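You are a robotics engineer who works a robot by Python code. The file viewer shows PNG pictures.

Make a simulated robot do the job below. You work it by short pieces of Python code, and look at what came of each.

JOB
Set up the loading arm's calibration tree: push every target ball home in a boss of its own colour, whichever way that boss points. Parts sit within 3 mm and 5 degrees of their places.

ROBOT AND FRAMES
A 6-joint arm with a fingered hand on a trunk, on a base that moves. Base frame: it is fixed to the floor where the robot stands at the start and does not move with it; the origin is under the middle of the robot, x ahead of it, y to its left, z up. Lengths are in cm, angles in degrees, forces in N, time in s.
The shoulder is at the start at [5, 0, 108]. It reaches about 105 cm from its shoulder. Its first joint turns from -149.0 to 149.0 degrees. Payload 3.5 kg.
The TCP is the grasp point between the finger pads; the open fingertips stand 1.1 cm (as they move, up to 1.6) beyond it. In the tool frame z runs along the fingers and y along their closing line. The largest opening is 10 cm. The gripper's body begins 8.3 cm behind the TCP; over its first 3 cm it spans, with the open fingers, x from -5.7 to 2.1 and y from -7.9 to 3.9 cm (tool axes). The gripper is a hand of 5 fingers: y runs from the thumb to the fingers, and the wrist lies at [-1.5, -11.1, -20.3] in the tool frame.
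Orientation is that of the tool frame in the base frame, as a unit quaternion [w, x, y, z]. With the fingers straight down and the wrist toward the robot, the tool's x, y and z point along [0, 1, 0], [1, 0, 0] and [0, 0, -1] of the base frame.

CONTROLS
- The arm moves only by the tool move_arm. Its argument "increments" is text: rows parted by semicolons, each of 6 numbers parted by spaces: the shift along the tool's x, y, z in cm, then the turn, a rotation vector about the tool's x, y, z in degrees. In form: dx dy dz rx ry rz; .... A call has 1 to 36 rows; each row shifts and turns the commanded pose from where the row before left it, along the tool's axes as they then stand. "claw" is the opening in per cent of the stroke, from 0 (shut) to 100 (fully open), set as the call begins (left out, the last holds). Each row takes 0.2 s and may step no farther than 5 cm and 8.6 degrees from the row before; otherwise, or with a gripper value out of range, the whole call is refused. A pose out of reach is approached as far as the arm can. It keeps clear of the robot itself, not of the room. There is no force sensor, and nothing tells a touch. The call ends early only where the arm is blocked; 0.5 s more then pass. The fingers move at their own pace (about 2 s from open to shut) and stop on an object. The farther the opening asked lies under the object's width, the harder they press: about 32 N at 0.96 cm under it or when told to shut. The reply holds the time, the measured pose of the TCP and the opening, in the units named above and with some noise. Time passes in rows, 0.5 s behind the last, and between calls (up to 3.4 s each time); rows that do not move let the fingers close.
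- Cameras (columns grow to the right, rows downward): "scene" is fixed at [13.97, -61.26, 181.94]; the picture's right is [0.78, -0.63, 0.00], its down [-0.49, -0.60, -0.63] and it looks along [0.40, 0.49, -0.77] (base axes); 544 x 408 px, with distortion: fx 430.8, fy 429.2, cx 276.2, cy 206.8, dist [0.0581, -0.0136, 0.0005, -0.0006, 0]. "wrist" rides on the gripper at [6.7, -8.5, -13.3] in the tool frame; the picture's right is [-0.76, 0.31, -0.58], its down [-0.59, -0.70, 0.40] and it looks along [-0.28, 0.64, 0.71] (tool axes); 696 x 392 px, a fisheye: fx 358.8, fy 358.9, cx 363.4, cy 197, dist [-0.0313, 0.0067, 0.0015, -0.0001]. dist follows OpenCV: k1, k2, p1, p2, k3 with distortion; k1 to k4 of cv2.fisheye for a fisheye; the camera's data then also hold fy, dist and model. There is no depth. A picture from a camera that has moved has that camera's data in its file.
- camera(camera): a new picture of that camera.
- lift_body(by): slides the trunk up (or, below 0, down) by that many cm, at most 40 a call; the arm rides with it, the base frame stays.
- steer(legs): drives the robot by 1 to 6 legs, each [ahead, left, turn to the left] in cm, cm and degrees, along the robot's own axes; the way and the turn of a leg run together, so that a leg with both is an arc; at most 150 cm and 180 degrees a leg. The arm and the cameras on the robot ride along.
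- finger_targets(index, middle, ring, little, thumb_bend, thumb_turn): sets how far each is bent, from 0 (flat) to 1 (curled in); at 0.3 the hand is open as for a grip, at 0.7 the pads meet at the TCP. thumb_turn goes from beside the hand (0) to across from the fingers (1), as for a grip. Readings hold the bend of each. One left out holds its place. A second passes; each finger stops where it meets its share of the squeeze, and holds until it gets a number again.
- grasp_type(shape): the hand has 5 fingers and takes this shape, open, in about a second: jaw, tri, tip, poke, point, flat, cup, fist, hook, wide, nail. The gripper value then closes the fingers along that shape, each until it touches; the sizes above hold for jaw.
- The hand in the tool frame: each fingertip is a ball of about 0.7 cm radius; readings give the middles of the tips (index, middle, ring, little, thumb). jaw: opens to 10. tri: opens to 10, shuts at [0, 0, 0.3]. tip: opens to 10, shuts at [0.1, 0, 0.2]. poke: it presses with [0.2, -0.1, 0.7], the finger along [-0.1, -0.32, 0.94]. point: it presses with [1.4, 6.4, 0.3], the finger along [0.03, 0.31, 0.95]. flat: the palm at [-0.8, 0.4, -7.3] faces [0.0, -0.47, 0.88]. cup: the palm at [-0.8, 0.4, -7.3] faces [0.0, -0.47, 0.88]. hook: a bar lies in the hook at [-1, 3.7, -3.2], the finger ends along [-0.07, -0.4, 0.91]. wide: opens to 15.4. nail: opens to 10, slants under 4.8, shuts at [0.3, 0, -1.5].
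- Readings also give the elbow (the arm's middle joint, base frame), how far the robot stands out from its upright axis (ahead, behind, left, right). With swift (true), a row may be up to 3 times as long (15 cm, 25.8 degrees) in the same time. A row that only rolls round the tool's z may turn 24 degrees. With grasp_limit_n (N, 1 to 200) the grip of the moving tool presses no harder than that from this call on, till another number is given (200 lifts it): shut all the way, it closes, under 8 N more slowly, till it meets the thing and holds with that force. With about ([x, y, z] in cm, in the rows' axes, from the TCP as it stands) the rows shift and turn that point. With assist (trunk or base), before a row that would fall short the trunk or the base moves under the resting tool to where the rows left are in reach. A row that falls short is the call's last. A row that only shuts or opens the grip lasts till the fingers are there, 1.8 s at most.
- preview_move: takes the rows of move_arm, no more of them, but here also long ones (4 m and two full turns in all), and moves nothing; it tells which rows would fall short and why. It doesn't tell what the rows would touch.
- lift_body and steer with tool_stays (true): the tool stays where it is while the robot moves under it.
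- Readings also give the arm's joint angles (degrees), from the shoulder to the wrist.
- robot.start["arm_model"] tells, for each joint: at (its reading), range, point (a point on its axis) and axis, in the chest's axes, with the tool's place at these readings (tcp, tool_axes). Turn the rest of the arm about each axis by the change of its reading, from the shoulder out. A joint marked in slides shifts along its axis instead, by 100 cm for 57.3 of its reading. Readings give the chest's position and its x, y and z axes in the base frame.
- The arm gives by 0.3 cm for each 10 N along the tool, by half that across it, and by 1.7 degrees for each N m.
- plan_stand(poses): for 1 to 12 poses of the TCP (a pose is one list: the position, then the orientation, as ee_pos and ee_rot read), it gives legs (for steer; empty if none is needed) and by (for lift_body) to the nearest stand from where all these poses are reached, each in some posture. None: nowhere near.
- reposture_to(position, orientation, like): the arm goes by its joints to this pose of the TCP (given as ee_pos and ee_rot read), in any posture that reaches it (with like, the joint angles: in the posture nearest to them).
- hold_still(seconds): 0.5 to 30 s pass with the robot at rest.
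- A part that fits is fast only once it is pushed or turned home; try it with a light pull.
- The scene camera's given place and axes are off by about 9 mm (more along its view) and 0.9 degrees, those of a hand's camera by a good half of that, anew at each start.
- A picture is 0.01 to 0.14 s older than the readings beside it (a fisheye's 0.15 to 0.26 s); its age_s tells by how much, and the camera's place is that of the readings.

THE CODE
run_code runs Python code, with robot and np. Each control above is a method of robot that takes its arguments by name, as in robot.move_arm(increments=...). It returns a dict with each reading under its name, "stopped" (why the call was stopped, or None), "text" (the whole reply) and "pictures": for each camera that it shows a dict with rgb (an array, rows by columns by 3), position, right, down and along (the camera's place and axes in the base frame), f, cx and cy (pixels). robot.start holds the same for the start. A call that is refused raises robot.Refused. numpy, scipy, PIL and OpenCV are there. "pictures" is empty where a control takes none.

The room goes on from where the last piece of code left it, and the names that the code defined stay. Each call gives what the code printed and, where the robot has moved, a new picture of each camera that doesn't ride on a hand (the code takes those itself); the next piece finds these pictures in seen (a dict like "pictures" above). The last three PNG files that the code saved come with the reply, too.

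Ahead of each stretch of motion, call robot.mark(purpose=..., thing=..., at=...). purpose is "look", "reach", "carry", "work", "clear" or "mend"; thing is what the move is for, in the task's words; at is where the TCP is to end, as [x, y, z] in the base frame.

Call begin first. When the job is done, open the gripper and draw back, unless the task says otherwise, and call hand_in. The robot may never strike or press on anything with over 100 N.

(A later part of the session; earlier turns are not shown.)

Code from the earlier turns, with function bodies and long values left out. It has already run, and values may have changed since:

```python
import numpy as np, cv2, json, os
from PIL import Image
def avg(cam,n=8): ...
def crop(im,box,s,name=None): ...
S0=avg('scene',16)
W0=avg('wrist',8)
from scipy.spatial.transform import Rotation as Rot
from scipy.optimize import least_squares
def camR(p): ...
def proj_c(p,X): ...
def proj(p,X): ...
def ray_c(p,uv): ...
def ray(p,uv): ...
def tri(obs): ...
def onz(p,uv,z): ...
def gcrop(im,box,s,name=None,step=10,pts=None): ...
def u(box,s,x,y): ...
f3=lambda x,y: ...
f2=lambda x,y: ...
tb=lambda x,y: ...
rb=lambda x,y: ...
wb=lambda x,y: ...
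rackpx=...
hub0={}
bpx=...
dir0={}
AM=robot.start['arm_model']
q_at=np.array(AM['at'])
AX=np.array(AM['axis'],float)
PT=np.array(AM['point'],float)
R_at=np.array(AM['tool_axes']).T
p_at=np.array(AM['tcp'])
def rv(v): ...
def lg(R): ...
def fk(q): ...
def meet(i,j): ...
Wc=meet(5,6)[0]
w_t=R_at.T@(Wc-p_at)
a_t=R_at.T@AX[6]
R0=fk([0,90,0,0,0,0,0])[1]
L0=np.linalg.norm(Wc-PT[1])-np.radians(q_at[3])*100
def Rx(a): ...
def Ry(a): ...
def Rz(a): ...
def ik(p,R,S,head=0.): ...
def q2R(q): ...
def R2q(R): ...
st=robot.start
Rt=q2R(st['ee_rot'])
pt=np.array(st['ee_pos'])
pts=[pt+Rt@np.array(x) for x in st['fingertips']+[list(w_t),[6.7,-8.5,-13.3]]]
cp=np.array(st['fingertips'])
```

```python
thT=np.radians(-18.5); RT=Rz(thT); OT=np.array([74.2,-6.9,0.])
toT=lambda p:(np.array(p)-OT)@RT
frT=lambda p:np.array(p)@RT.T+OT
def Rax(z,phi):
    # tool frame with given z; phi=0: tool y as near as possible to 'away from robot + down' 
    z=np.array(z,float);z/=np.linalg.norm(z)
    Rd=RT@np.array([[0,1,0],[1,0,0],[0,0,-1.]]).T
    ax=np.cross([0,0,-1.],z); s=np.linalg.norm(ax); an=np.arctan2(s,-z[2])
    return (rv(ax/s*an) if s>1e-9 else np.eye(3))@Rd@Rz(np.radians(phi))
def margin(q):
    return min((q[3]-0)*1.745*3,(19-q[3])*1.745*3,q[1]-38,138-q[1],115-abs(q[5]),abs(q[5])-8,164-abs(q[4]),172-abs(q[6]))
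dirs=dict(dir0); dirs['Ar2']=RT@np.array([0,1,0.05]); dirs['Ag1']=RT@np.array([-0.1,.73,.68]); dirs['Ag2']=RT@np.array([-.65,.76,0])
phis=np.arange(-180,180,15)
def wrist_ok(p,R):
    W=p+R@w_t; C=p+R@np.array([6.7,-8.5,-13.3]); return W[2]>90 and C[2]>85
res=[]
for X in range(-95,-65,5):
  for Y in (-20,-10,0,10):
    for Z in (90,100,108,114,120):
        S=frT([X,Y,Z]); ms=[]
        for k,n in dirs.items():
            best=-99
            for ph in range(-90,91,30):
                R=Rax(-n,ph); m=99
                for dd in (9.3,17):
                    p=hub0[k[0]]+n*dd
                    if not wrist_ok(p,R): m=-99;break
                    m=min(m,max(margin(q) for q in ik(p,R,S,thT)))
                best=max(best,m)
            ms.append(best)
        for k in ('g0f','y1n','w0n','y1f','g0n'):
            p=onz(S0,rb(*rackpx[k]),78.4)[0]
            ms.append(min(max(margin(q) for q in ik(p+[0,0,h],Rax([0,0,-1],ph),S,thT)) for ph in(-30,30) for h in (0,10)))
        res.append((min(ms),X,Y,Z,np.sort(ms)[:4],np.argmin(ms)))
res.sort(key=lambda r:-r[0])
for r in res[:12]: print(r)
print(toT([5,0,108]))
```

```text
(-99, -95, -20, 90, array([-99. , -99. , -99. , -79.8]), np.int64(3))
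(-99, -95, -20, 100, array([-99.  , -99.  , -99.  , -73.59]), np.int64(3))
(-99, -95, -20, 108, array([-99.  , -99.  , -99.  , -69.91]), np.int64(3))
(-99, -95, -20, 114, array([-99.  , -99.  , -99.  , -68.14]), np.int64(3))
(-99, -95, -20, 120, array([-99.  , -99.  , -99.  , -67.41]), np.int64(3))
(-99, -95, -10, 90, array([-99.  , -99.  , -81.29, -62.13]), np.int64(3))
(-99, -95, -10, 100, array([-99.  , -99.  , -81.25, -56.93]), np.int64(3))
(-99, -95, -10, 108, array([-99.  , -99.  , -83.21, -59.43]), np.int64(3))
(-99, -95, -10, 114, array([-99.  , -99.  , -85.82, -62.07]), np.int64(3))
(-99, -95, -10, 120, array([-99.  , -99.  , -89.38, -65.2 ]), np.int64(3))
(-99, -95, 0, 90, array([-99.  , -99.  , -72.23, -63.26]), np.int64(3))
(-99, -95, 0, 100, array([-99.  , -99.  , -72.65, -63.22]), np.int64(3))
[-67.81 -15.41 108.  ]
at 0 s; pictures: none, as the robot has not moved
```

```python
def evalstand(S,verbose=False):
    ms=[]
    for k,n in dirs.items():
        row=[]
        for ph in range(-180,180,15 if verbose else 30):
            R=Rax(-n,ph); m=99
            for dd in (9.3,15):
                p=hub0[k[0]]+n*dd
                if (p+R@w_t)[2]<88: m=-99;break
                m=min(m,max(margin(q) for q in ik(p,R,S,thT)))
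            row.append(m)
        ms.append(max(row))
        if verbose: print('%4s'%k,' '.join('%4d'%x if x>0 else '   .' for x in row))
    for k in ('g0f','y1n','w0n','y1f','g0n'):
        p=onz(S0,rb(*rackpx[k]),78.4)[0]
        row=[min(max(margin(q) for q in ik(p+[0,0,h],Rax([0,0,-1],ph),S,thT)) for h in (0,8)) for ph in range(-180,180,15 if verbose else 30)]
        ms.append(max(row[5:8]) if not verbose else max(row))
        if verbose: print('%4s'%k,' '.join('%4d'%x if x>0 else '   .' for x in row))
    return ms
res=[]
for X in range(-90,-65,5):
  for Y in (-15,-5,5):
    for Z in (100,108,114,120):
        ms=evalstand(frT([X,Y,Z])); res.append((min(ms),X,Y,Z,np.sort(ms)[:4],np.argsort(ms)[:4]))
res.sort(key=lambda r:-r[0])
for r in res[:10]: print(r)
print('    ',' '.join('%4d'%x for x in range(-180,180,15)))
evalstand(frT(res[0][1:4]),True);
```

```text
(np.float64(-26.808903525152843), -75, -5, 100, array([-26.81, -22.44, -11.48,  -9.87]), array([22, 19, 18, 21]))
(np.float64(-26.808903525152843), -75, -5, 108, array([-26.81, -24.85, -14.17,  -9.87]), array([22, 19, 18, 21]))
(np.float64(-28.04526257479513), -75, -5, 114, array([-28.05, -24.84, -16.65,  -8.15]), array([19, 22, 18, 21]))
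(np.float64(-30.815491332937356), -75, 5, 100, array([-30.82, -24.38, -16.96,  -5.33]), array([18, 22, 24, 10]))
(np.float64(-31.63116018585027), -70, 5, 120, array([-31.63, -28.27, -23.2 , -14.4 ]), array([22, 18, 24, 10]))
(np.float64(-32.37597869006413), -75, -5, 120, array([-32.38, -20.35, -20.26,  -4.11]), array([19, 18, 22, 21]))
(np.float64(-33.16925386106599), -75, 5, 108, array([-33.17, -24.38, -16.96,  -9.92]), array([18, 22, 24, 10]))
(np.float64(-33.44109294419858), -80, -5, 100, array([-33.44, -23.46, -12.43,  -8.36]), array([19, 18, 22,  4]))
(np.float64(-33.61251351314844), -70, -5, 120, array([-33.61, -22.13, -16.3 ,  -8.89]), array([22, 19, 21, 18]))
(np.float64(-35.48666310495162), -75, 5, 114, array([-35.49, -22.45, -15.14,  -8.71]), array([18, 22, 24, 19]))
     -180 -165 -150 -135 -120 -105  -90  -75  -60  -45  -30  -15    0   15   30   45   60   75   90  105  120  135  150  165
 Ar1    .    .    .    .    .    .    .    7   15   21   25   26   26   23   18   11    3    .    .    .    .    .    .    .
  Ab    6   10   17   24   27   27   28   24   18   13   11   12   15   20   27   35   29   21   14    8    4    1    1    2
  Ay   12   13   16   20   26   32   31   23   16    9    3    .    .    .    .    4   10   17   25   28   25   19   11    9
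  Aw    .    .    .    .    .    .    .    .    .    .    .    .    .    .    .    .    .    .   20   18   15   12    7    3
 Ag1    .    .    .    .    .    .    .    .    .    .    2    3    3    0    .    .    .    .    .    .    .    .    .    .
 Ag2    .    .    5   13   22   31   39   45   47   45   44   41    .    .    .    .    .    .    .    .    .    .    .    .
 Bw1    .    .    .    .    .    .    .    .    5   12   17   17   17   17   17   15    9    1    .    .    .    .    .    .
  Bb    .    5    9   13   17   17   18   19   12    4    .    .    .    .    .    3   10   18   21   20   14    9    5    .
  Br    .    .    .    .    .    1    9   18   26   33   32   30   28   26   24   22   21   20   12    3    .    .    .    .
 Bw2    4    9   14   17   19   20   20   18   14   10    .    .    .    .    .    .    .    .    .    .    .    .    .    .
  Bg    0    .    .    .    .    .    .    .    .    .    .    .    .    .    .    .    .    .    .    1    3    4    3    2
  By    .    .    .    .    .    6   14   21   21   22   23   25   27   29   31   29   20   12    3    .    .    .    .    .
  Cw    9    8   14   19   25   26   25   17    9    2    .    .    .    .    .    0    7   14   22   27   20   15   11   10
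 Cb1    .    .    .    .    .    .    .    .    7   15   22   26   25   25   25   25   26   19   12    3    .    .    .    .
 Cy1    7    5    4    6    9   13   20   27   34   26   18   10    4    .    .    .    1    6   13   21   26   23   16   11
  Cr    .    .    .    .    .    .    .    .    .    .    4   10   14   16   16   14    9    3    .    .    .    .    .    .
  Cg    .    .    .    .    .    .    .    0    .    .    .    .    .    .    .    .    .    .    .    .    .    .    .    .
 Cy2    .    .    .    .    .    .    .    .    .    .    .    .    .   36   32   30   30   33   39   34   25   16    8    0
 Cb2    .    .    .    .    .    .    .    .    .    .    .    .    .    .    .    .    .    .    .    .    .    .    .    .
 Ar2    .    .    .    .    .    .    .    .    .    .    .    .    .    .    .    .    .    .    .    .    .    .    .    .
 g0f    .    .    .    3   11   19   22   14    6    1    .    .    .    3   10   18   15    6    .    .    .    .    .    .
 y1n    .    .    .    .    .    .    2   10    7    .    .    .    .    .    .    .    .    .    .    3    4    .    .    .
 w0n    .    .    .    .    0    8    3    .    .    .    .    .    .    .    .    .    .    .    5    .    .    .    .    .
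 y1f    .    .    .    .    .    .    4   12   18   10    1    .    .    .    .    .    .    .    8   13    4    .    .    .
 g0n    .    .    .    4   12   18    9    1    .    .    .    .    .    .    .    7   13    4    .    .    .    .    .    .
at 0 s; pictures: none, as the robot has not moved
```

```python
robot.mark(purpose='reach',thing='red target ball',at=[56.2,11.4,78.4])
r=robot.grasp_type(shape='tri'); print(r['text'])
W1=avg('wrist',4); print(W1['position'],W1['along'].tolist())
gcrop(W1['rgb'],(0,0,696,392),2,'w.png',step=50)
S1=avg('scene',4); gcrop(S1['rgb'],(0,0,130,90),8,'hand.png')
```

```text
clock: 0.9
ee_pos: [38.59, 40.77, 124.71]
ee_rot: [0.001, 0.708, 0.707, 0.0]
finger_gap: 9.99
shape: tri
bend: [0.31, 0.3, 0.9, 0.91, 0.29, 0.98]
fingertips: [[0.87, 5.44, 0.05], [-0.9, 5.76, 0.4], [-2.42, -1.46, -3.37], [-3.54, -1.24, -4.15], [0.06, -5.82, 0.32]]
joint angles: [-60.1, 129.4, 0.0, 5.9, -32.9, -106.0, 44.2]
elbow: [23.63, 32.47, 138.7]
trunk travel left (down, up): [-57.5, 13.5]
robot x, y, heading: [0.06, -0.13, -0.1]
stands out: [45.7, 31.0, 49.3, 31.0]
chest position: [0.03, 0.15, 107.92]
chest axes: [[1.0, 0.0, 0.0], [0.0, 1.0, -0.0016], [0.0, 0.0016, 1.0]]
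[ 30.09  47.56 137.9 ] [0.6422, -0.2838, -0.7121]
at 1 s; pictures: scene, w.png, hand.png
```

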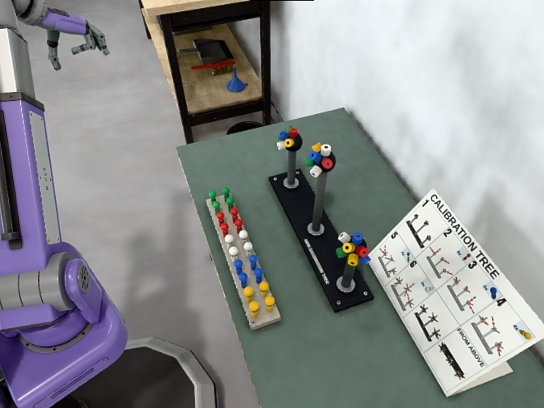

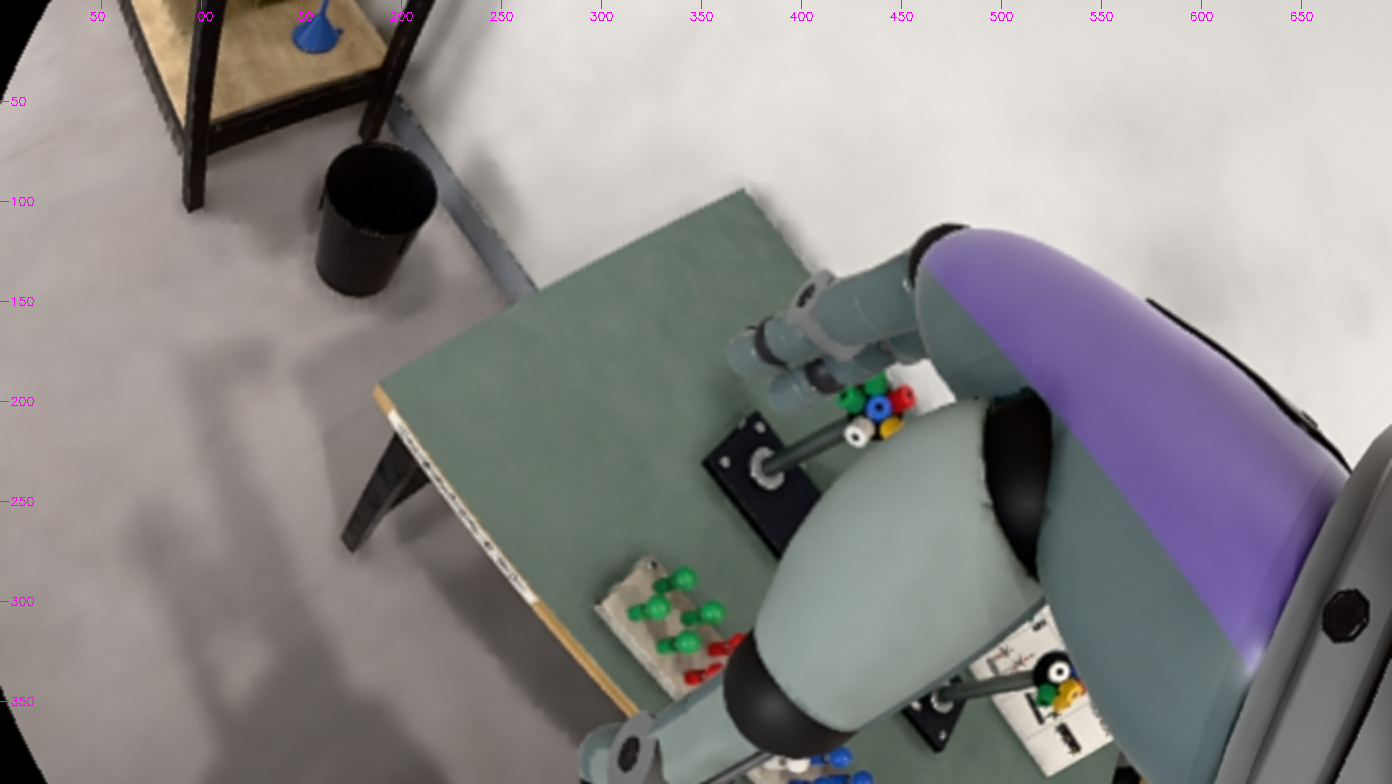

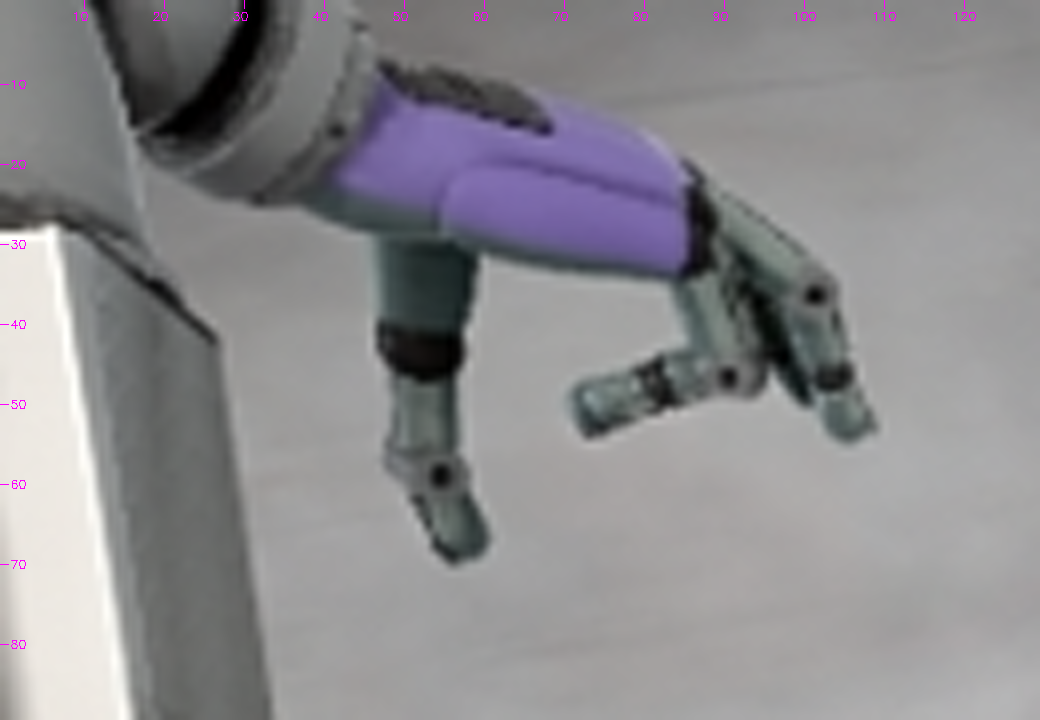

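```python
import pickle
CAM_t=np.array([6.7,-8.5,-13.3]); 
Rt=q2R(r['ee_rot']); print(Rt.T@(W1['position']-r['ee_pos']), (Rt.T@camR(W1)).T)
CAM_R=Rt.T@camR(W1); CAM_t=Rt.T@(W1['position']-r['ee_pos'])
class G: pass
G.p=np.array([38.585,40.78,124.70]); G.R=q2R([0.001,0.708,0.707,0]); G.r=r; G.views=[]; G.log=[]
def fakecam(p,R):
    c=dict(W1); M=R@CAM_R; c.update(position=p+R@CAM_t,right=M[:,0],down=M[:,1],along=M[:,2]); return c
def shoulder():
    r=G.r; h=np.radians(r['robot x, y, heading'][2]); return np.array(r['chest position'])+Rz(h)@np.array([5,-.17,.03]),h
def rows_from(poses,p=None,R=None):
    p=G.p.copy() if p is None else p; R=G.R.copy() if R is None else R; rows=[]
    for P,Q in poses:
        d=np.round(R.T@(P-p),4); w=np.round(np.degrees(lg(R.T@Q)),4); rows.append(np.r_[d,w]); p=p+R@d; R=R@rv(np.radians(w))
    return rows,p,R
def txt(rows): return '; '.join(' '.join('%.4f'%x for x in r) for r in rows)
from scipy.interpolate import PchipInterpolator
def dense(wps,blend=4.0):
    # polyline through poses with rounded corners; returns dense list
    P=[];Q=[]
    for (a,A),(b,B) in zip(wps[:-1],wps[1:]):
        w=lg(A.T@B); n=max(1,int(np.ceil(max(np.linalg.norm(b-a),np.degrees(np.linalg.norm(w))*0.55)/0.25)))
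        for i in range(n): P.append(a+(b-a)*i/n); Q.append(A@rv(w*i/n))
    P.append(wps[-1][0]);Q.append(wps[-1][1]); P=np.array(P);Q=np.array(Q); N=len(P); k=int(blend/0.25); out=[]
    for i in range(N):
        h=min(k,i,N-1-i); M=Q[i-h:i+h+1].mean(0); U,_,V=np.linalg.svd(M); out.append((P[i-h:i+h+1].mean(0),U@V))
    return out
def timed(D,v=4.2,w=7.6,acc=0.34,v0=0.0,v1=0.0):
    ds=np.array([max(np.linalg.norm(b[0]-a[0])/v,np.degrees(np.linalg.norm(lg(a[1].T@b[1])))/w,1e-9) for a,b in zip(D[:-1],D[1:])])
    s=np.r_[0,np.cumsum(ds)]; T=s[-1]; ss=np.linspace(0,T,600); m=(ss[1:]+ss[:-1])/2
    vel=np.minimum(1,np.minimum(np.sqrt(v0**2+2*acc*m),np.sqrt(v1**2+2*acc*(T-m)))); t=np.r_[0,np.cumsum(np.diff(ss)/vel)]
    n=max(1,int(np.ceil(t[-1]))); out=[]
    for x in np.interp(np.arange(1,n+1)*t[-1]/n,t,ss):
        i=min(max(np.searchsorted(s,x)-1,0),len(ds)-1); f=np.clip((x-s[i])/ds[i],0,1)
        out.append((D[i][0]*(1-f)+D[i+1][0]*f,D[i][1]@rv(lg(D[i][1].T@D[i+1][1])*f)))
    return out
def path(wps,blend=4.0,**k): return timed(dense([(G.p,G.R)]+list(wps),blend),**k)
def jpath(poses,S=None,h=None,q=None):
    if S is None: S,h=shoulder()
    q=np.array(G.r['joint angles']) if q is None else q; out=[]
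    for P,Q in poses:
        best=None
        for c in ik(P,Q,S,h):
            c=c.copy()
            for j in (4,6): c[j]=q[j]+(c[j]-q[j]+180)%360-180
            if best is None or np.abs(c-q).sum()<np.abs(best-q).sum(): best=c
        q=best; out.append(q)
    return np.array(out)
def show(r):
    pm=np.array(r['ee_pos']); Rm=q2R(r['ee_rot'])
    print('t',r['clock'],'stop',r['stopped'],'pos',pm,'err(tool)',G.R.T@(pm-G.p),'rot',np.degrees(lg(G.R.T@Rm)),'gap',r['finger_gap'],'q',r['joint angles'],'chest',r['chest position'])
def run(poses,claw=None,**k):
    for i in range(0,len(poses),36):
        rows,p,R=rows_from(poses[i:i+36])
        if claw is not None and i==0: k['claw']=claw
        r=robot.move_arm(increments=txt(rows),**k); k.pop('claw',None); G.p,G.R,G.r=p,R,r; G.log.append((p,R,r['ee_pos'],r['ee_rot'],r['clock']))
        if r['stopped']: print('STOPPED',r['text']); break
    show(r); return r
def snap(tag,n=4):
    v=avg('wrist',n); v.update(tag=tag,pc=G.p.copy(),Rc=G.R.copy(),pm=np.array(G.r['ee_pos']),qm=np.array(G.r['ee_rot']),tips=np.array(G.r['fingertips']),q=G.r['joint angles'],base=G.r['robot x, y, heading'],chest=G.r['chest position'])
    G.views.append(v); pickle.dump(v,open('v%03d.pkl'%(len(G.views)-1),'wb')); return v
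v=snap('start')
ball0={k:onz(S0,rb(*x),78.4)[0]+[.3,.1,0] for k,x in rackpx.items()}
for T_,ph in [([-22,36,106],45),([-18,30,104],50),([-22,16,96],45),([-23,11.5,86],45),([-23,11.5,86],30),([-23,11.5,86],60)]:
    c=fakecam(frT(T_),Rax([0,0,-1],ph))
    print(T_,ph,[(k,proj(c,H)[0].round().tolist(),round(np.linalg.norm(H-c['position']))) for k,H in hub0.items()],proj(c,ball0['r0f'])[0], ik(frT(T_),Rax([0,0,-1],ph),*shoulder())[0])
```

```text
[  6.76  -8.49 -13.21] [[-0.76  0.31 -0.58]
 [-0.59 -0.7   0.4 ]
 [-0.28  0.64  0.71]]
[-22, 36, 106] 45 [('A', [332.0, 96.0], 44), ('B', [488.0, 72.0], 55), ('C', [496.0, 121.0], 77)] [381.1  284.41] [ -39.27  104.9     0.     13.36  -38.5  -109.45   90.79]
[-18, 30, 104] 50 [('A', [291.0, 103.0], 37), ('B', [475.0, 60.0], 47), ('C', [485.0, 111.0], 69)] [365.47 307.79] [ -33.54  103.65    0.     12.17  -38.25 -108.03   91.03]
[-22, 16, 96] 45 [('A', [192.0, 4.0], 30), ('B', [460.0, -25.0], 36), ('C', [485.0, 77.0], 56)] [292.12 310.1 ] [-27.65  98.93   0.     3.3  -37.38 -97.76  85.34]
[-23, 11.5, 86] 45 [('A', [177.0, -127.0], 25), ('B', [503.0, -121.0], 33), ('C', [519.0, 24.0], 50)] [291.29 291.38] [-24.86  88.07   0.     0.72 -37.01 -87.42  89.67]
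[-23, 11.5, 86] 30 [('A', [263.0, -113.0], 28), ('B', [557.0, -65.0], 35), ('C', [566.0, 87.0], 51)] [292.24 289.92] [-23.81  87.96   0.    -0.88 -35.89 -77.75  76.74]
[-23, 11.5, 86] 60 [('A', [78.0, -120.0], 23), ('B', [441.0, -174.0], 31), ('C', [464.0, -33.0], 49)] [290.76 293.1 ] [-24.96  88.18   0.     2.4  -36.1  -96.53 101.73]
at 1 s; pictures: none, as the robot has not moved
```

```python
P=path([(frT([-19,31,103]),Rax([0,0,-1],48))])
print(jpath(P))
print(robot.preview_move(increments=txt(rows_from(P)[0]))['text'])
robot.mark(purpose='reach',thing='red target ball',at=P[-1][0].round(1).tolist())
r=run(P,claw=38); print(r['text'])
v=snap('V1'); gcrop(v['rgb'],(0,0,696,392),2,'w.png',step=50)
c=proj(v,hub0['A'])[0].astype(int); gcrop(v['rgb'],(c[0]-80,c[1]-70,c[0]+80,c[1]+70),7,'w2.png')
```

```text
[[ -59.85  128.74    0.      5.97  -33.37 -105.9    45.15]
 [ -58.26  127.28    0.      5.9   -34.09 -105.65   47.5 ]
 [ -55.68  124.83    0.      5.9   -35.16 -105.29   51.44]
 [ -52.7   121.85    0.      6.08  -36.24 -104.95   56.26]
 [ -49.76  118.81    0.      6.45  -37.15 -104.75   61.26]
 [ -46.9   115.76    0.      7.02  -37.85 -104.71   66.4 ]
 [ -44.1   112.75    0.      7.78  -38.34 -104.85   71.64]
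 [ -41.39  109.82    0.      8.72  -38.6  -105.2    76.98]
 [ -38.75  107.01    0.      9.84  -38.61 -105.74   82.36]
 [ -36.56  104.72    0.     10.93  -38.42 -106.35   86.98]
 [ -35.25  103.38    0.     11.65  -38.2  -106.78   89.83]
 [ -34.76  102.88    0.     11.93  -38.1  -106.96   90.9 ]]
every row is in reach
fingertips at the last pose, as now bent (base frame): [[69.0, 23.8, 102.9], [67.5, 22.9, 102.5], [63.2, 29.0, 106.4], [62.3, 28.3, 107.0], [63.7, 33.8, 102.6]]
t 4.4 stop None pos [ 66.03  28.54 102.92] err(tool) [ 0.02 -0.01  0.08] rot [ 0.25 -0.07 -0.15] gap 3.56 q [-34.5, 103.0, 0.0, 11.8, -37.9, -106.8, 90.8] chest [0.03, 0.18, 107.91]
clock: 4.4
ee_pos: [66.03, 28.54, 102.92]
ee_rot: [-0.002, 0.979, 0.205, -0.001]
finger_gap: 3.56
shape: tri
bend: [0.54, 0.55, 0.94, 0.96, 0.54, 1.0]
fingertips: [[0.82, 2.58, 0.44], [-0.88, 2.6, 0.39], [-2.38, -1.73, -4.1], [-3.28, -1.57, -4.85], [-0.01, -2.76, 0.33]]
joint angles: [-34.5, 103.0, 0.0, 11.8, -37.9, -106.8, 90.8]
elbow: [51.89, 32.25, 121.28]
joints allow a turn about the tool's z of: [10.0, -150.0]
trunk travel left (down, up): [-57.5, 13.5]
robot x, y, heading: [0.06, -0.13, -0.1]
stands out: [69.9, 31.0, 44.3, 31.0]
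chest position: [0.03, 0.18, 107.91]
chest axes: [[1.0, 0.0, -0.0007], [0.0, 1.0, -0.0015], [0.0007, 0.0015, 1.0]]
at 4 s; pictures: scene, w.png, w2.png
```

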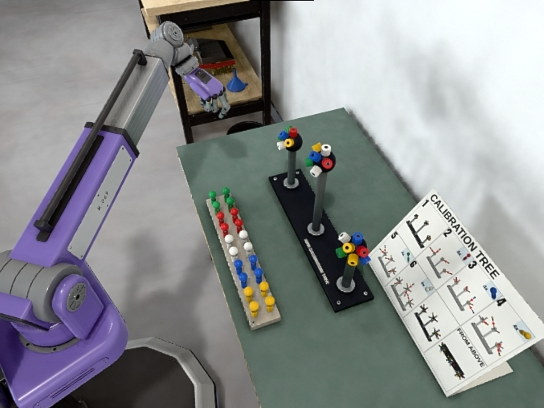

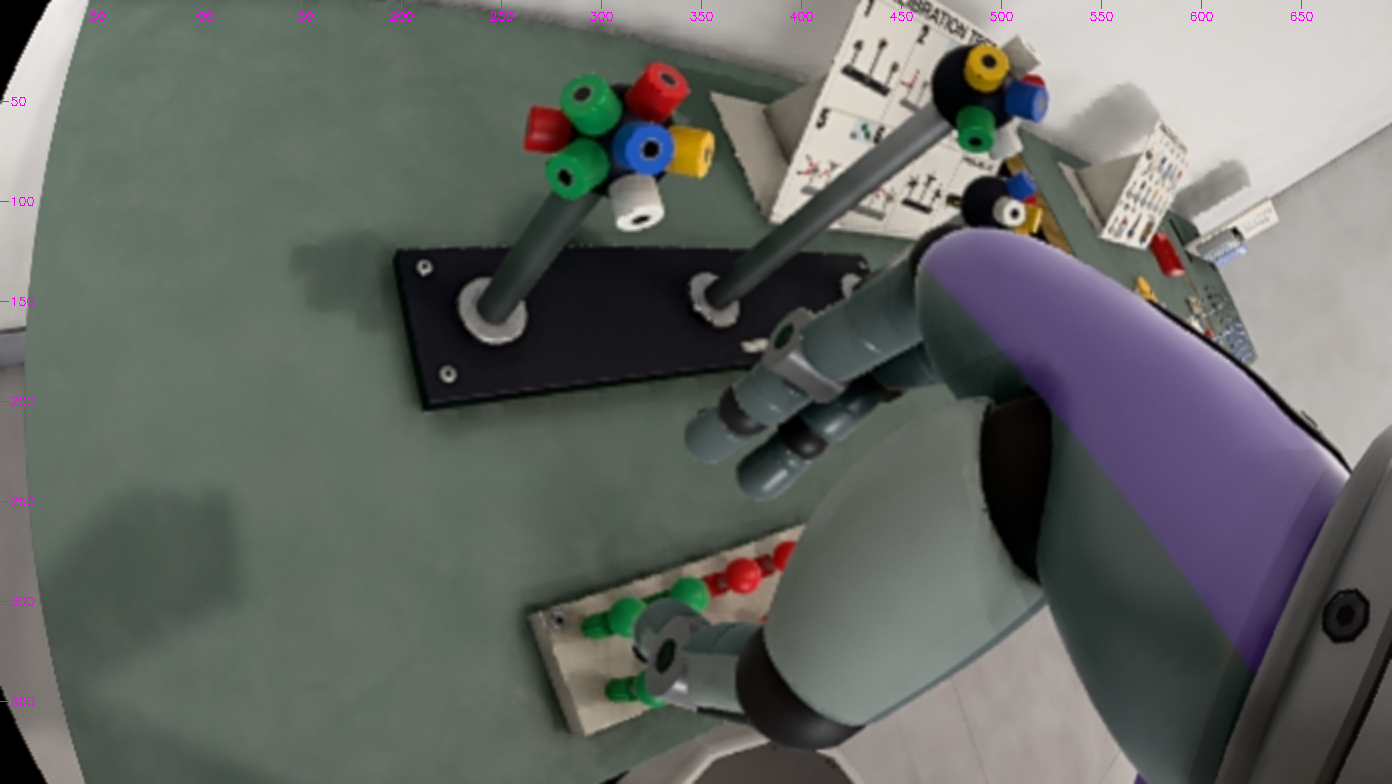

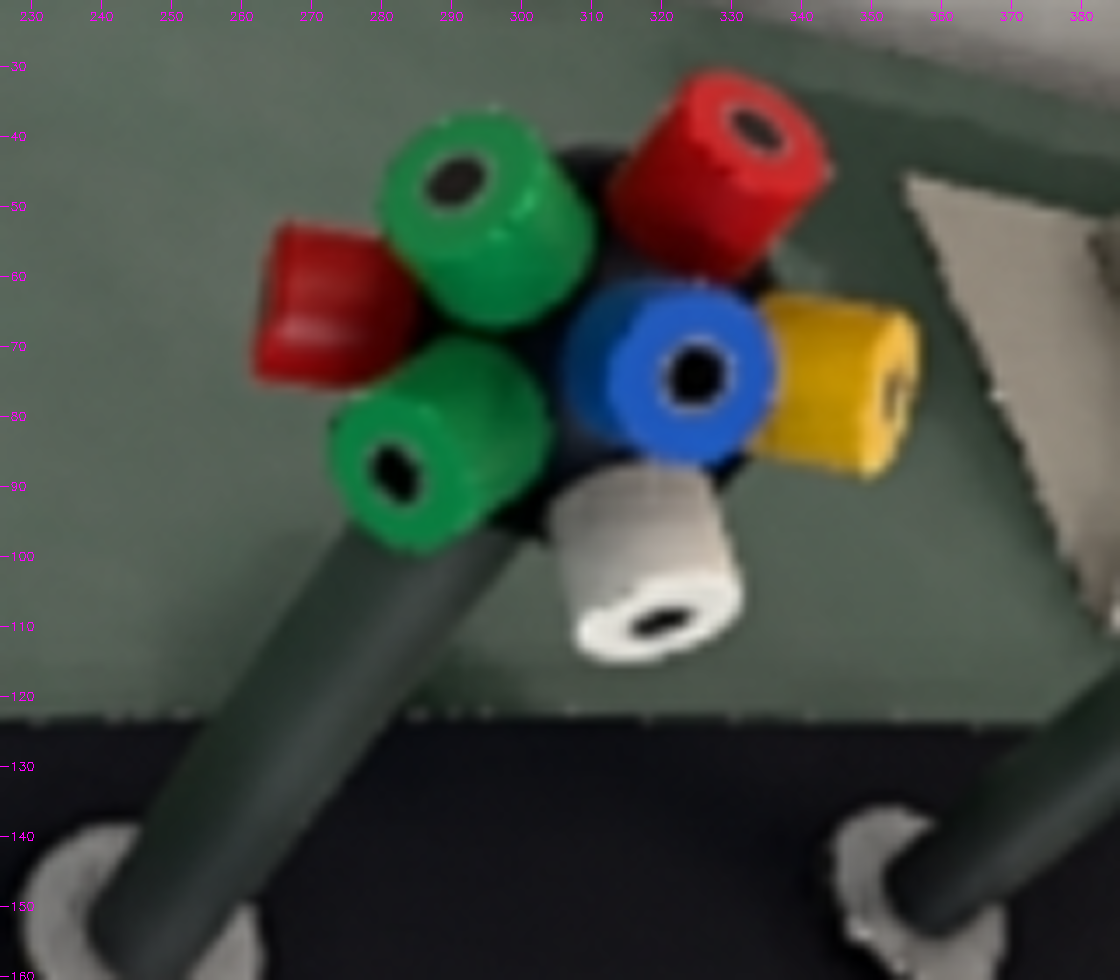

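```python
for T_,ph in [([-22,20,97],40),([-23,16,95],38),([-23,14,92],40)]:
    c=fakecam(frT(T_),Rax([0,0,-1],ph))
    print(T_,ph,[(k,proj(c,H)[0].round().tolist(),round(np.linalg.norm(H-c['position']))) for k,H in hub0.items()],proj(c,ball0['r0f'])[0], ik(frT(T_),Rax([0,0,-1],ph),*shoulder())[0])
P=path([(frT([-24,19,98]),Rax([0,0,-1],40))])
print(jpath(P)[-1])
robot.mark(purpose='reach',thing='red target ball',at=P[-1][0].round(1).tolist())
r=run(P); print(r['fingertips'])
v=snap('V2'); gcrop(v['rgb'],(0,0,696,392),2,'w.png',step=50)
```

```text
[-22, 20, 97] 40 [('A', [254.0, 22.0], 32), ('B', [492.0, 13.0], 40), ('C', [508.0, 105.0], 60)] [323.21 308.53] [-30.35  99.64   0.     4.5  -37.3  -96.94  83.08]
[-23, 16, 95] 38 [('A', [228.0, -11.0], 31), ('B', [487.0, -13.0], 37), ('C', [509.0, 95.0], 56)] [295.06 303.57] [-28.16  98.2    0.     2.05 -36.87 -93.3   80.64]
[-23, 14, 92] 40 [('A', [208.0, -47.0], 29), ('B', [490.0, -49.0], 35), ('C', [511.0, 73.0], 54)] [288.48 300.02] [-26.68  94.98   0.     1.25 -36.84 -91.03  82.98]
[-31.27 101.05   0.     3.44 -37.48 -98.61  82.94]
t 6.1 stop None pos [57.32 18.69 98.  ] err(tool) [-0.15 -0.04 -0.  ] rot [ 0.11  0.03 -0.08] gap 3.56 q [-31.1, 101.1, 0.0, 3.3, -37.4, -98.6, 83.0] chest [0.0, 0.15, 107.91]
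[[0.82, 2.58, 0.44], [-0.88, 2.6, 0.39], [-2.38, -1.73, -4.1], [-3.28, -1.57, -4.85], [-0.01, -2.76, 0.33]]
at 6 s; pictures: scene, w.png
```

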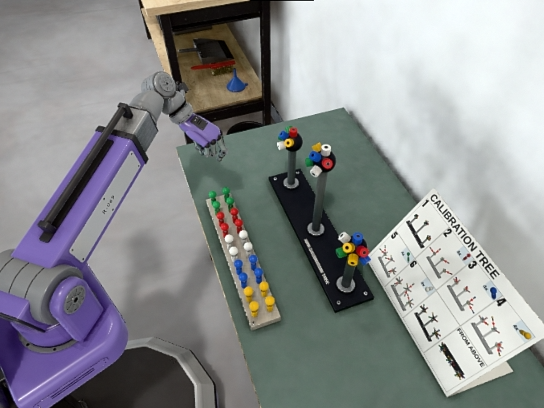

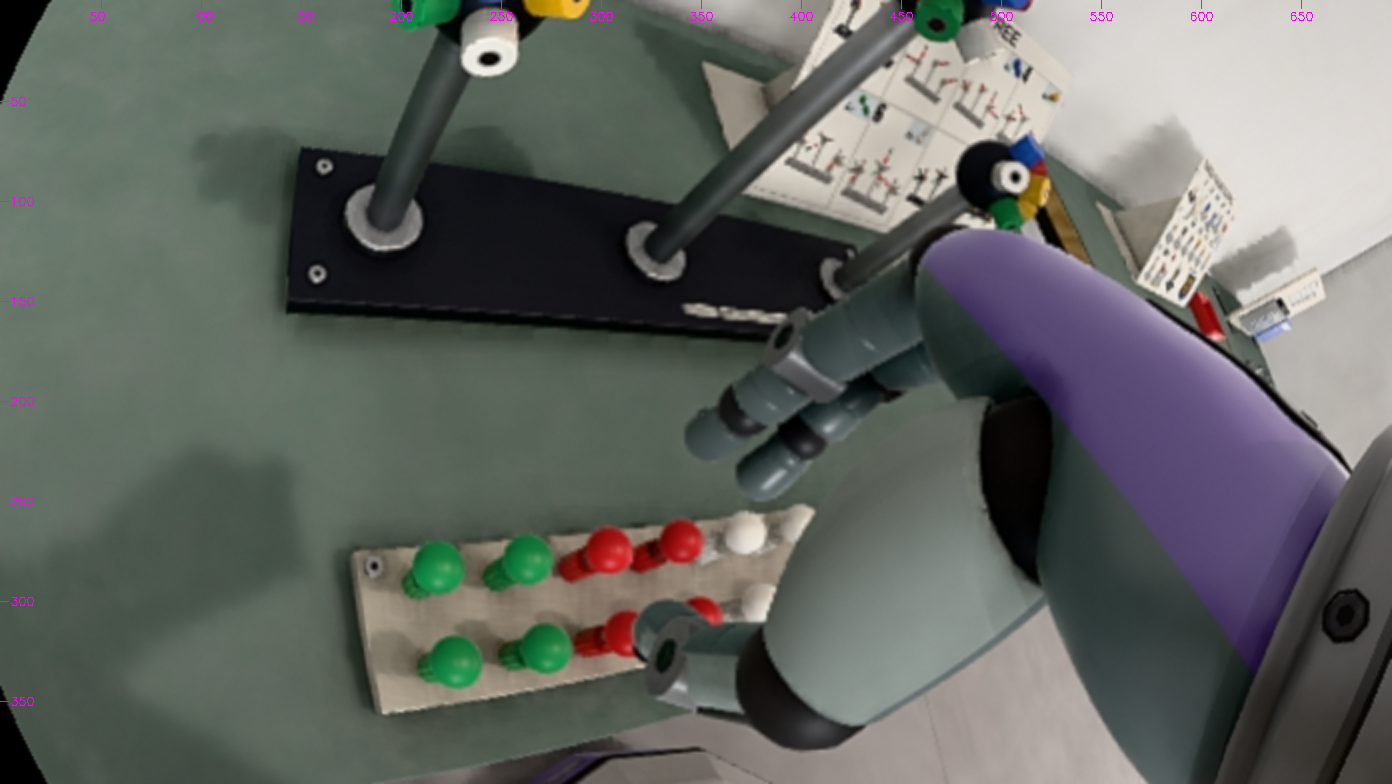

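```python
from scipy.ndimage import map_coordinates, gaussian_filter1d
from scipy.sparse import lil_matrix
G.views[0]['rgb']=W1['rgb']
S0['tag']='scene'
w2=lambda x,y:u((230,20),7,x,y)
print(c)
v1=G.views[1]; c=proj(v1,hub0['A'])[0].astype(int); w2=lambda x,y:u((c[0]-80,c[1]-70),7,x,y); print(c)
OBS={}  # (view, name)->(uv,sigma)
def addobs(vi,d,f,s):
    for k,x in d.items(): OBS[(vi,k)]=(f(*x),s)
addobs(-1,rackpx,rb,.4)
addobs(-1,{k:x for k,x in bpx.items() if k in('Ar1','Ab','Ay','Bw1','Bb','Br','Bw2','Cw','Cb1','Cy1','Cr','Cy2')},tb,.5)
addobs(-1,{'s1':(92,382),'s2':(226,345),'s3':(472,1125),'s4':(633,1069)},tb,.4)
addobs(0,{'g0n':(247,719),'g0f':(315,647),'g1n':(322,804),'g1f':(384,731),'s1':(414,355),'s2':(503,268),'s3':(958,1038),'Cw':(1251,880)},wb,.5)
addobs(0,{'Ab':(878,408),'Aw':(858,436)},f2,.8)
addobs(1,{'Ag1':(456,182),'Ar1':(757,129),'Ab':(696,377),'Ag2':(395,476),'Aw':(661,621),'Ay':(895,396)},w2,.4)
addobs(1,{'s1':(448,374),'s2':(424,267),'By':(989,61),'Bg':(976,138),'Cw':(1014,213),'r0f':(743,575),'g1f':(689,596),'g0f':(627,617)},f2,.7)
addobs(2,{'s1':(317,273),'s2':(324,166),'Aw':(490,58),'Bg':(936,23),'Cw':(1013,177),'g0f':(437,567),'g0n':(456,662),'g1f':(528,560),'g1n':(546,648),'r0f':(609,550),'r1f':(681,541),'w0f':(745,533)},f2,.7)
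class M: pass
M.dw=np.zeros(6); M.ds=np.zeros(6); M.X={}; M.dv={}
def cam(vi,dw=None,ds=None,dv=None):
    p=S0 if (isinstance(vi,int) and vi<0) else (G.views[vi] if isinstance(vi,int) else vi)
    d=(M.ds if ds is None else ds) if p['model']!='fisheye' else (M.dw if dw is None else dw)
    R=camR(p); t=p['position']+R@d[:3]; R=R@rv(np.radians(d[3:]))
    c={k:p[k] for k in('f','fy','cx','cy','dist','model','rgb')}; c.update(position=t,right=R[:,0],down=R[:,1],along=R[:,2]); return c
def ba0():
    names=sorted({k for _,k in OBS}); names=[k for k in names if sum((vi,k) in OBS for vi in range(-1,len(G.views)))>=2]
    X0=np.array([tri([(cam(vi),OBS[(vi,k)][0]) for vi in range(-1,len(G.views)) if (vi,k) in OBS])[0] for k in names])
    byv={vi:[(i,OBS[(vi,k)]) for i,k in enumerate(names) if (vi,k) in OBS] for vi in range(-1,len(G.views))}
    def f(x):
        X=x[12:].reshape(-1,3); out=[x[:3]/.35,x[3:6]/.4,x[6:9]/.7,x[9:12]/.6]
        for vi,l in byv.items():
            if l: out.append(((proj(cam(vi,x[:6],x[6:12]),X[[i for i,_ in l]])-np.array([o[0] for _,o in l]))/np.array([o[1] for _,o in l])[:,None]).ravel())
        return np.concatenate(out)
    s=least_squares(f,np.r_[M.dw,M.ds,X0.ravel()],loss='soft_l1'); M.dw,M.ds=s.x[:6],s.x[6:12]
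    for k,X in zip(names,s.x[12:].reshape(-1,3)): M.X[k]=X
    sd=np.sqrt(np.diag(np.linalg.inv(s.jac.T@s.jac)))
    print('rms',np.sqrt(np.mean(s.fun[12:]**2)),'max',np.abs(s.fun).max(),'dw',M.dw,sd[:6],'ds',M.ds,sd[6:12])
    for i,k in enumerate(names): print(k,M.X[k],toT(M.X[k]),sd[12+3*i:15+3*i])
ba0()
v=G.views[2]; Rt=q2R(v['qm']); gcrop(v['rgb'],(260,180,440,380),5,'w.png',pts=proj(cam(2),v['tips']@Rt.T+v['pm']))
```

```text
{'position': array([ 58.16,  24.45, 105.21]), 'right': array([-0.48, -0.66,  0.58]), 'down': array([-0.87,  0.29, -0.4 ]), 'along': array([ 0.09, -0.69, -0.71]), 'f': 358.8, 'cx': 363.4, 'cy': 197.0, 'fy': 358.9, 'dist': array([-0.03,  0.01,  0.  , -0.  ]), 'model': 'fisheye', 'age_s': 0.175, 'rgb': array([[[  1.  ,   0.25,   0.25],
        [  0.5 ,   0.25,   0.25],
        [  0.25,   0.  ,   0.  ],
        ...,
        [218.5 , 214.5 , 211.  ],
        [218.75, 214.25, 211.  ],
        [218.5 , 214.25, 211.  ]],

       [[  0.25,   0.  ,   0.25],
        [  1.  ,   0.75,   0.5 ],
        [  0.  ,   0.  ,   0.  ],
        ...,
        [218.25, 214.25, 211.25],
        [218.75, 214.25, 211.25],
        [218.  , 213.25, 210.25]],

       [[  0.5 ,   0.25,   0.  ],
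        [  0.5 ,   0.25,   0.25],
        [  0.25,   0.  ,   0.  ],
        ...,
        [218.75, 214.5 , 211.5 ],
        [218.5 , 214.  , 210.75],
        [218.5 , 214.  , 211.  ]],

       ...,

       [[  0.  ,   0.25,   0.25],
        [  0.  ,   0.  ,   0.  ],
        [  0.5 ,   0.5 ,   0.25],
        ...,
        [106.75, 105.75, 106.5 ],
        [102.75, 101.75, 103.  ],
        [101.  ,  99.25, 100.25]],

       [[  0.25,   0.  ,   0.25],
        [  0.5 ,   0.5 ,   0.25],
        [  0.  ,   0.  ,   0.25],
        ...,
        [106.5 , 105.25, 106.  ],
        [103.  , 102.  , 103.  ],
        [100.5 ,  99.25, 100.5 ]],

       [[  0.25,   0.  ,   0.5 ],
        [  0.  ,   0.  ,   0.  ],
        [  0.  ,   0.  ,   0.25],
        ...,
        [107.25, 105.25, 106.  ],
        [103.75, 102.  , 102.75],
        [100.75,  99.5 , 100.  ]]], shape=(392, 696, 3), dtype=float32), 'std': np.float32(11.19175)}
[306  91]
rms 0.4175445474287039 max 2.743056834059285 dw [ 0.1   0.09  0.22 -0.48  0.61 -0.09] [0.26 0.23 0.32 0.16 0.2  0.21] ds [-0.07  0.1  -1.92  0.09  0.78  0.64] [0.6  0.55 0.65 0.24 0.25 0.26]
Ab [79.44 13.9  95.87] [-1.63 21.38 95.87] [0.15 0.19 0.43]
Ar1 [82.24 11.61 97.51] [ 1.75 20.1  97.51] [0.16 0.21 0.43]
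Aw [77.7  13.16 92.12] [-3.04 20.14 92.12] [0.14 0.17 0.44]
Ay [78.56  9.94 95.46] [-1.21 17.35 95.46] [0.15 0.2  0.43]
Bg [ 72.36  -5.47 102.24] [ -2.2    0.78 102.24] [0.23 0.45 0.46]
Cw [ 66.4  -24.65  95.12] [ -1.77 -19.3   95.12] [0.2  0.23 0.45]
g0f [60.52 19.16 78.71] [-21.24  20.38  78.71] [0.14 0.12 0.46]
g0n [56.26 20.65 78.79] [-25.76  20.43  78.79] [0.15 0.12 0.46]
g1f [58.91 14.82 78.79] [-21.39  15.74  78.79] [0.13 0.12 0.45]
g1n [54.73 16.3  78.78] [-25.82  15.83  78.78] [0.14 0.13 0.45]
r0f [57.39 10.42 78.76] [-21.44  11.09  78.76] [0.13 0.13 0.45]
r1f [55.84  6.08 78.69] [-21.53   6.48  78.69] [0.14 0.15 0.45]
s1 [79.7  17.1  73.14] [-2.4  24.51 73.14] [0.17 0.16 0.51]
s2 [87.67 14.28 73.17] [ 6.05 24.36 73.17] [0.2  0.18 0.53]
s3 [ 62.72 -30.68  73.02] [ -3.35 -26.19  73.02] [0.23 0.24 0.52]
w0f [54.24  1.75 78.73] [-21.67   1.87  78.73] [0.14 0.16 0.45]
at 6 s; pictures: w.png
```

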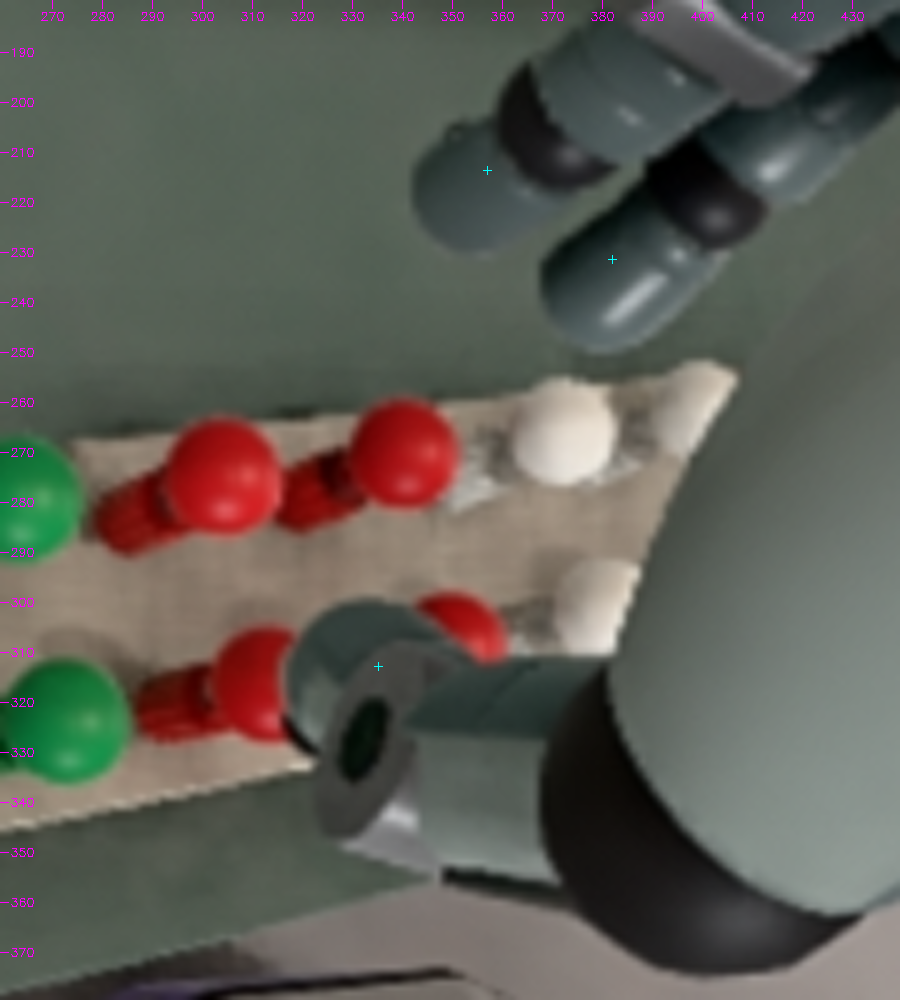

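```python
fr=[robot.camera(camera='wrist')['pictures']['wrist']['rgb'].astype(float) for i in range(4)]
print([f.mean().round(2) for f in fr],[np.abs(f-fr[-1]).mean().round(2) for f in fr],[ (v['std']) for v in G.views], W0['std'])
a=np.hstack([crop(fr[0],(200,250,380,360),4),crop(np.mean(fr,0),(200,250,380,360),4)]); Image.fromarray(a).save('n.png')
gcrop(G.views[0]['rgb'],(280,140,460,392),4,'w.png',pts=proj(cam(0),G.views[0]['tips']@q2R(G.views[0]['qm']).T+G.views[0]['pm']))
```

```text
[np.float64(106.26), np.float64(95.27), np.float64(103.14), np.float64(98.29)] [np.float64(7.97), np.float64(3.06), np.float64(4.86), np.float64(0.0)] [np.float32(2.9028866), np.float32(1.9188751), np.float32(6.0731535)] 4.086748
at 6 s; pictures: n.png, w.png
```

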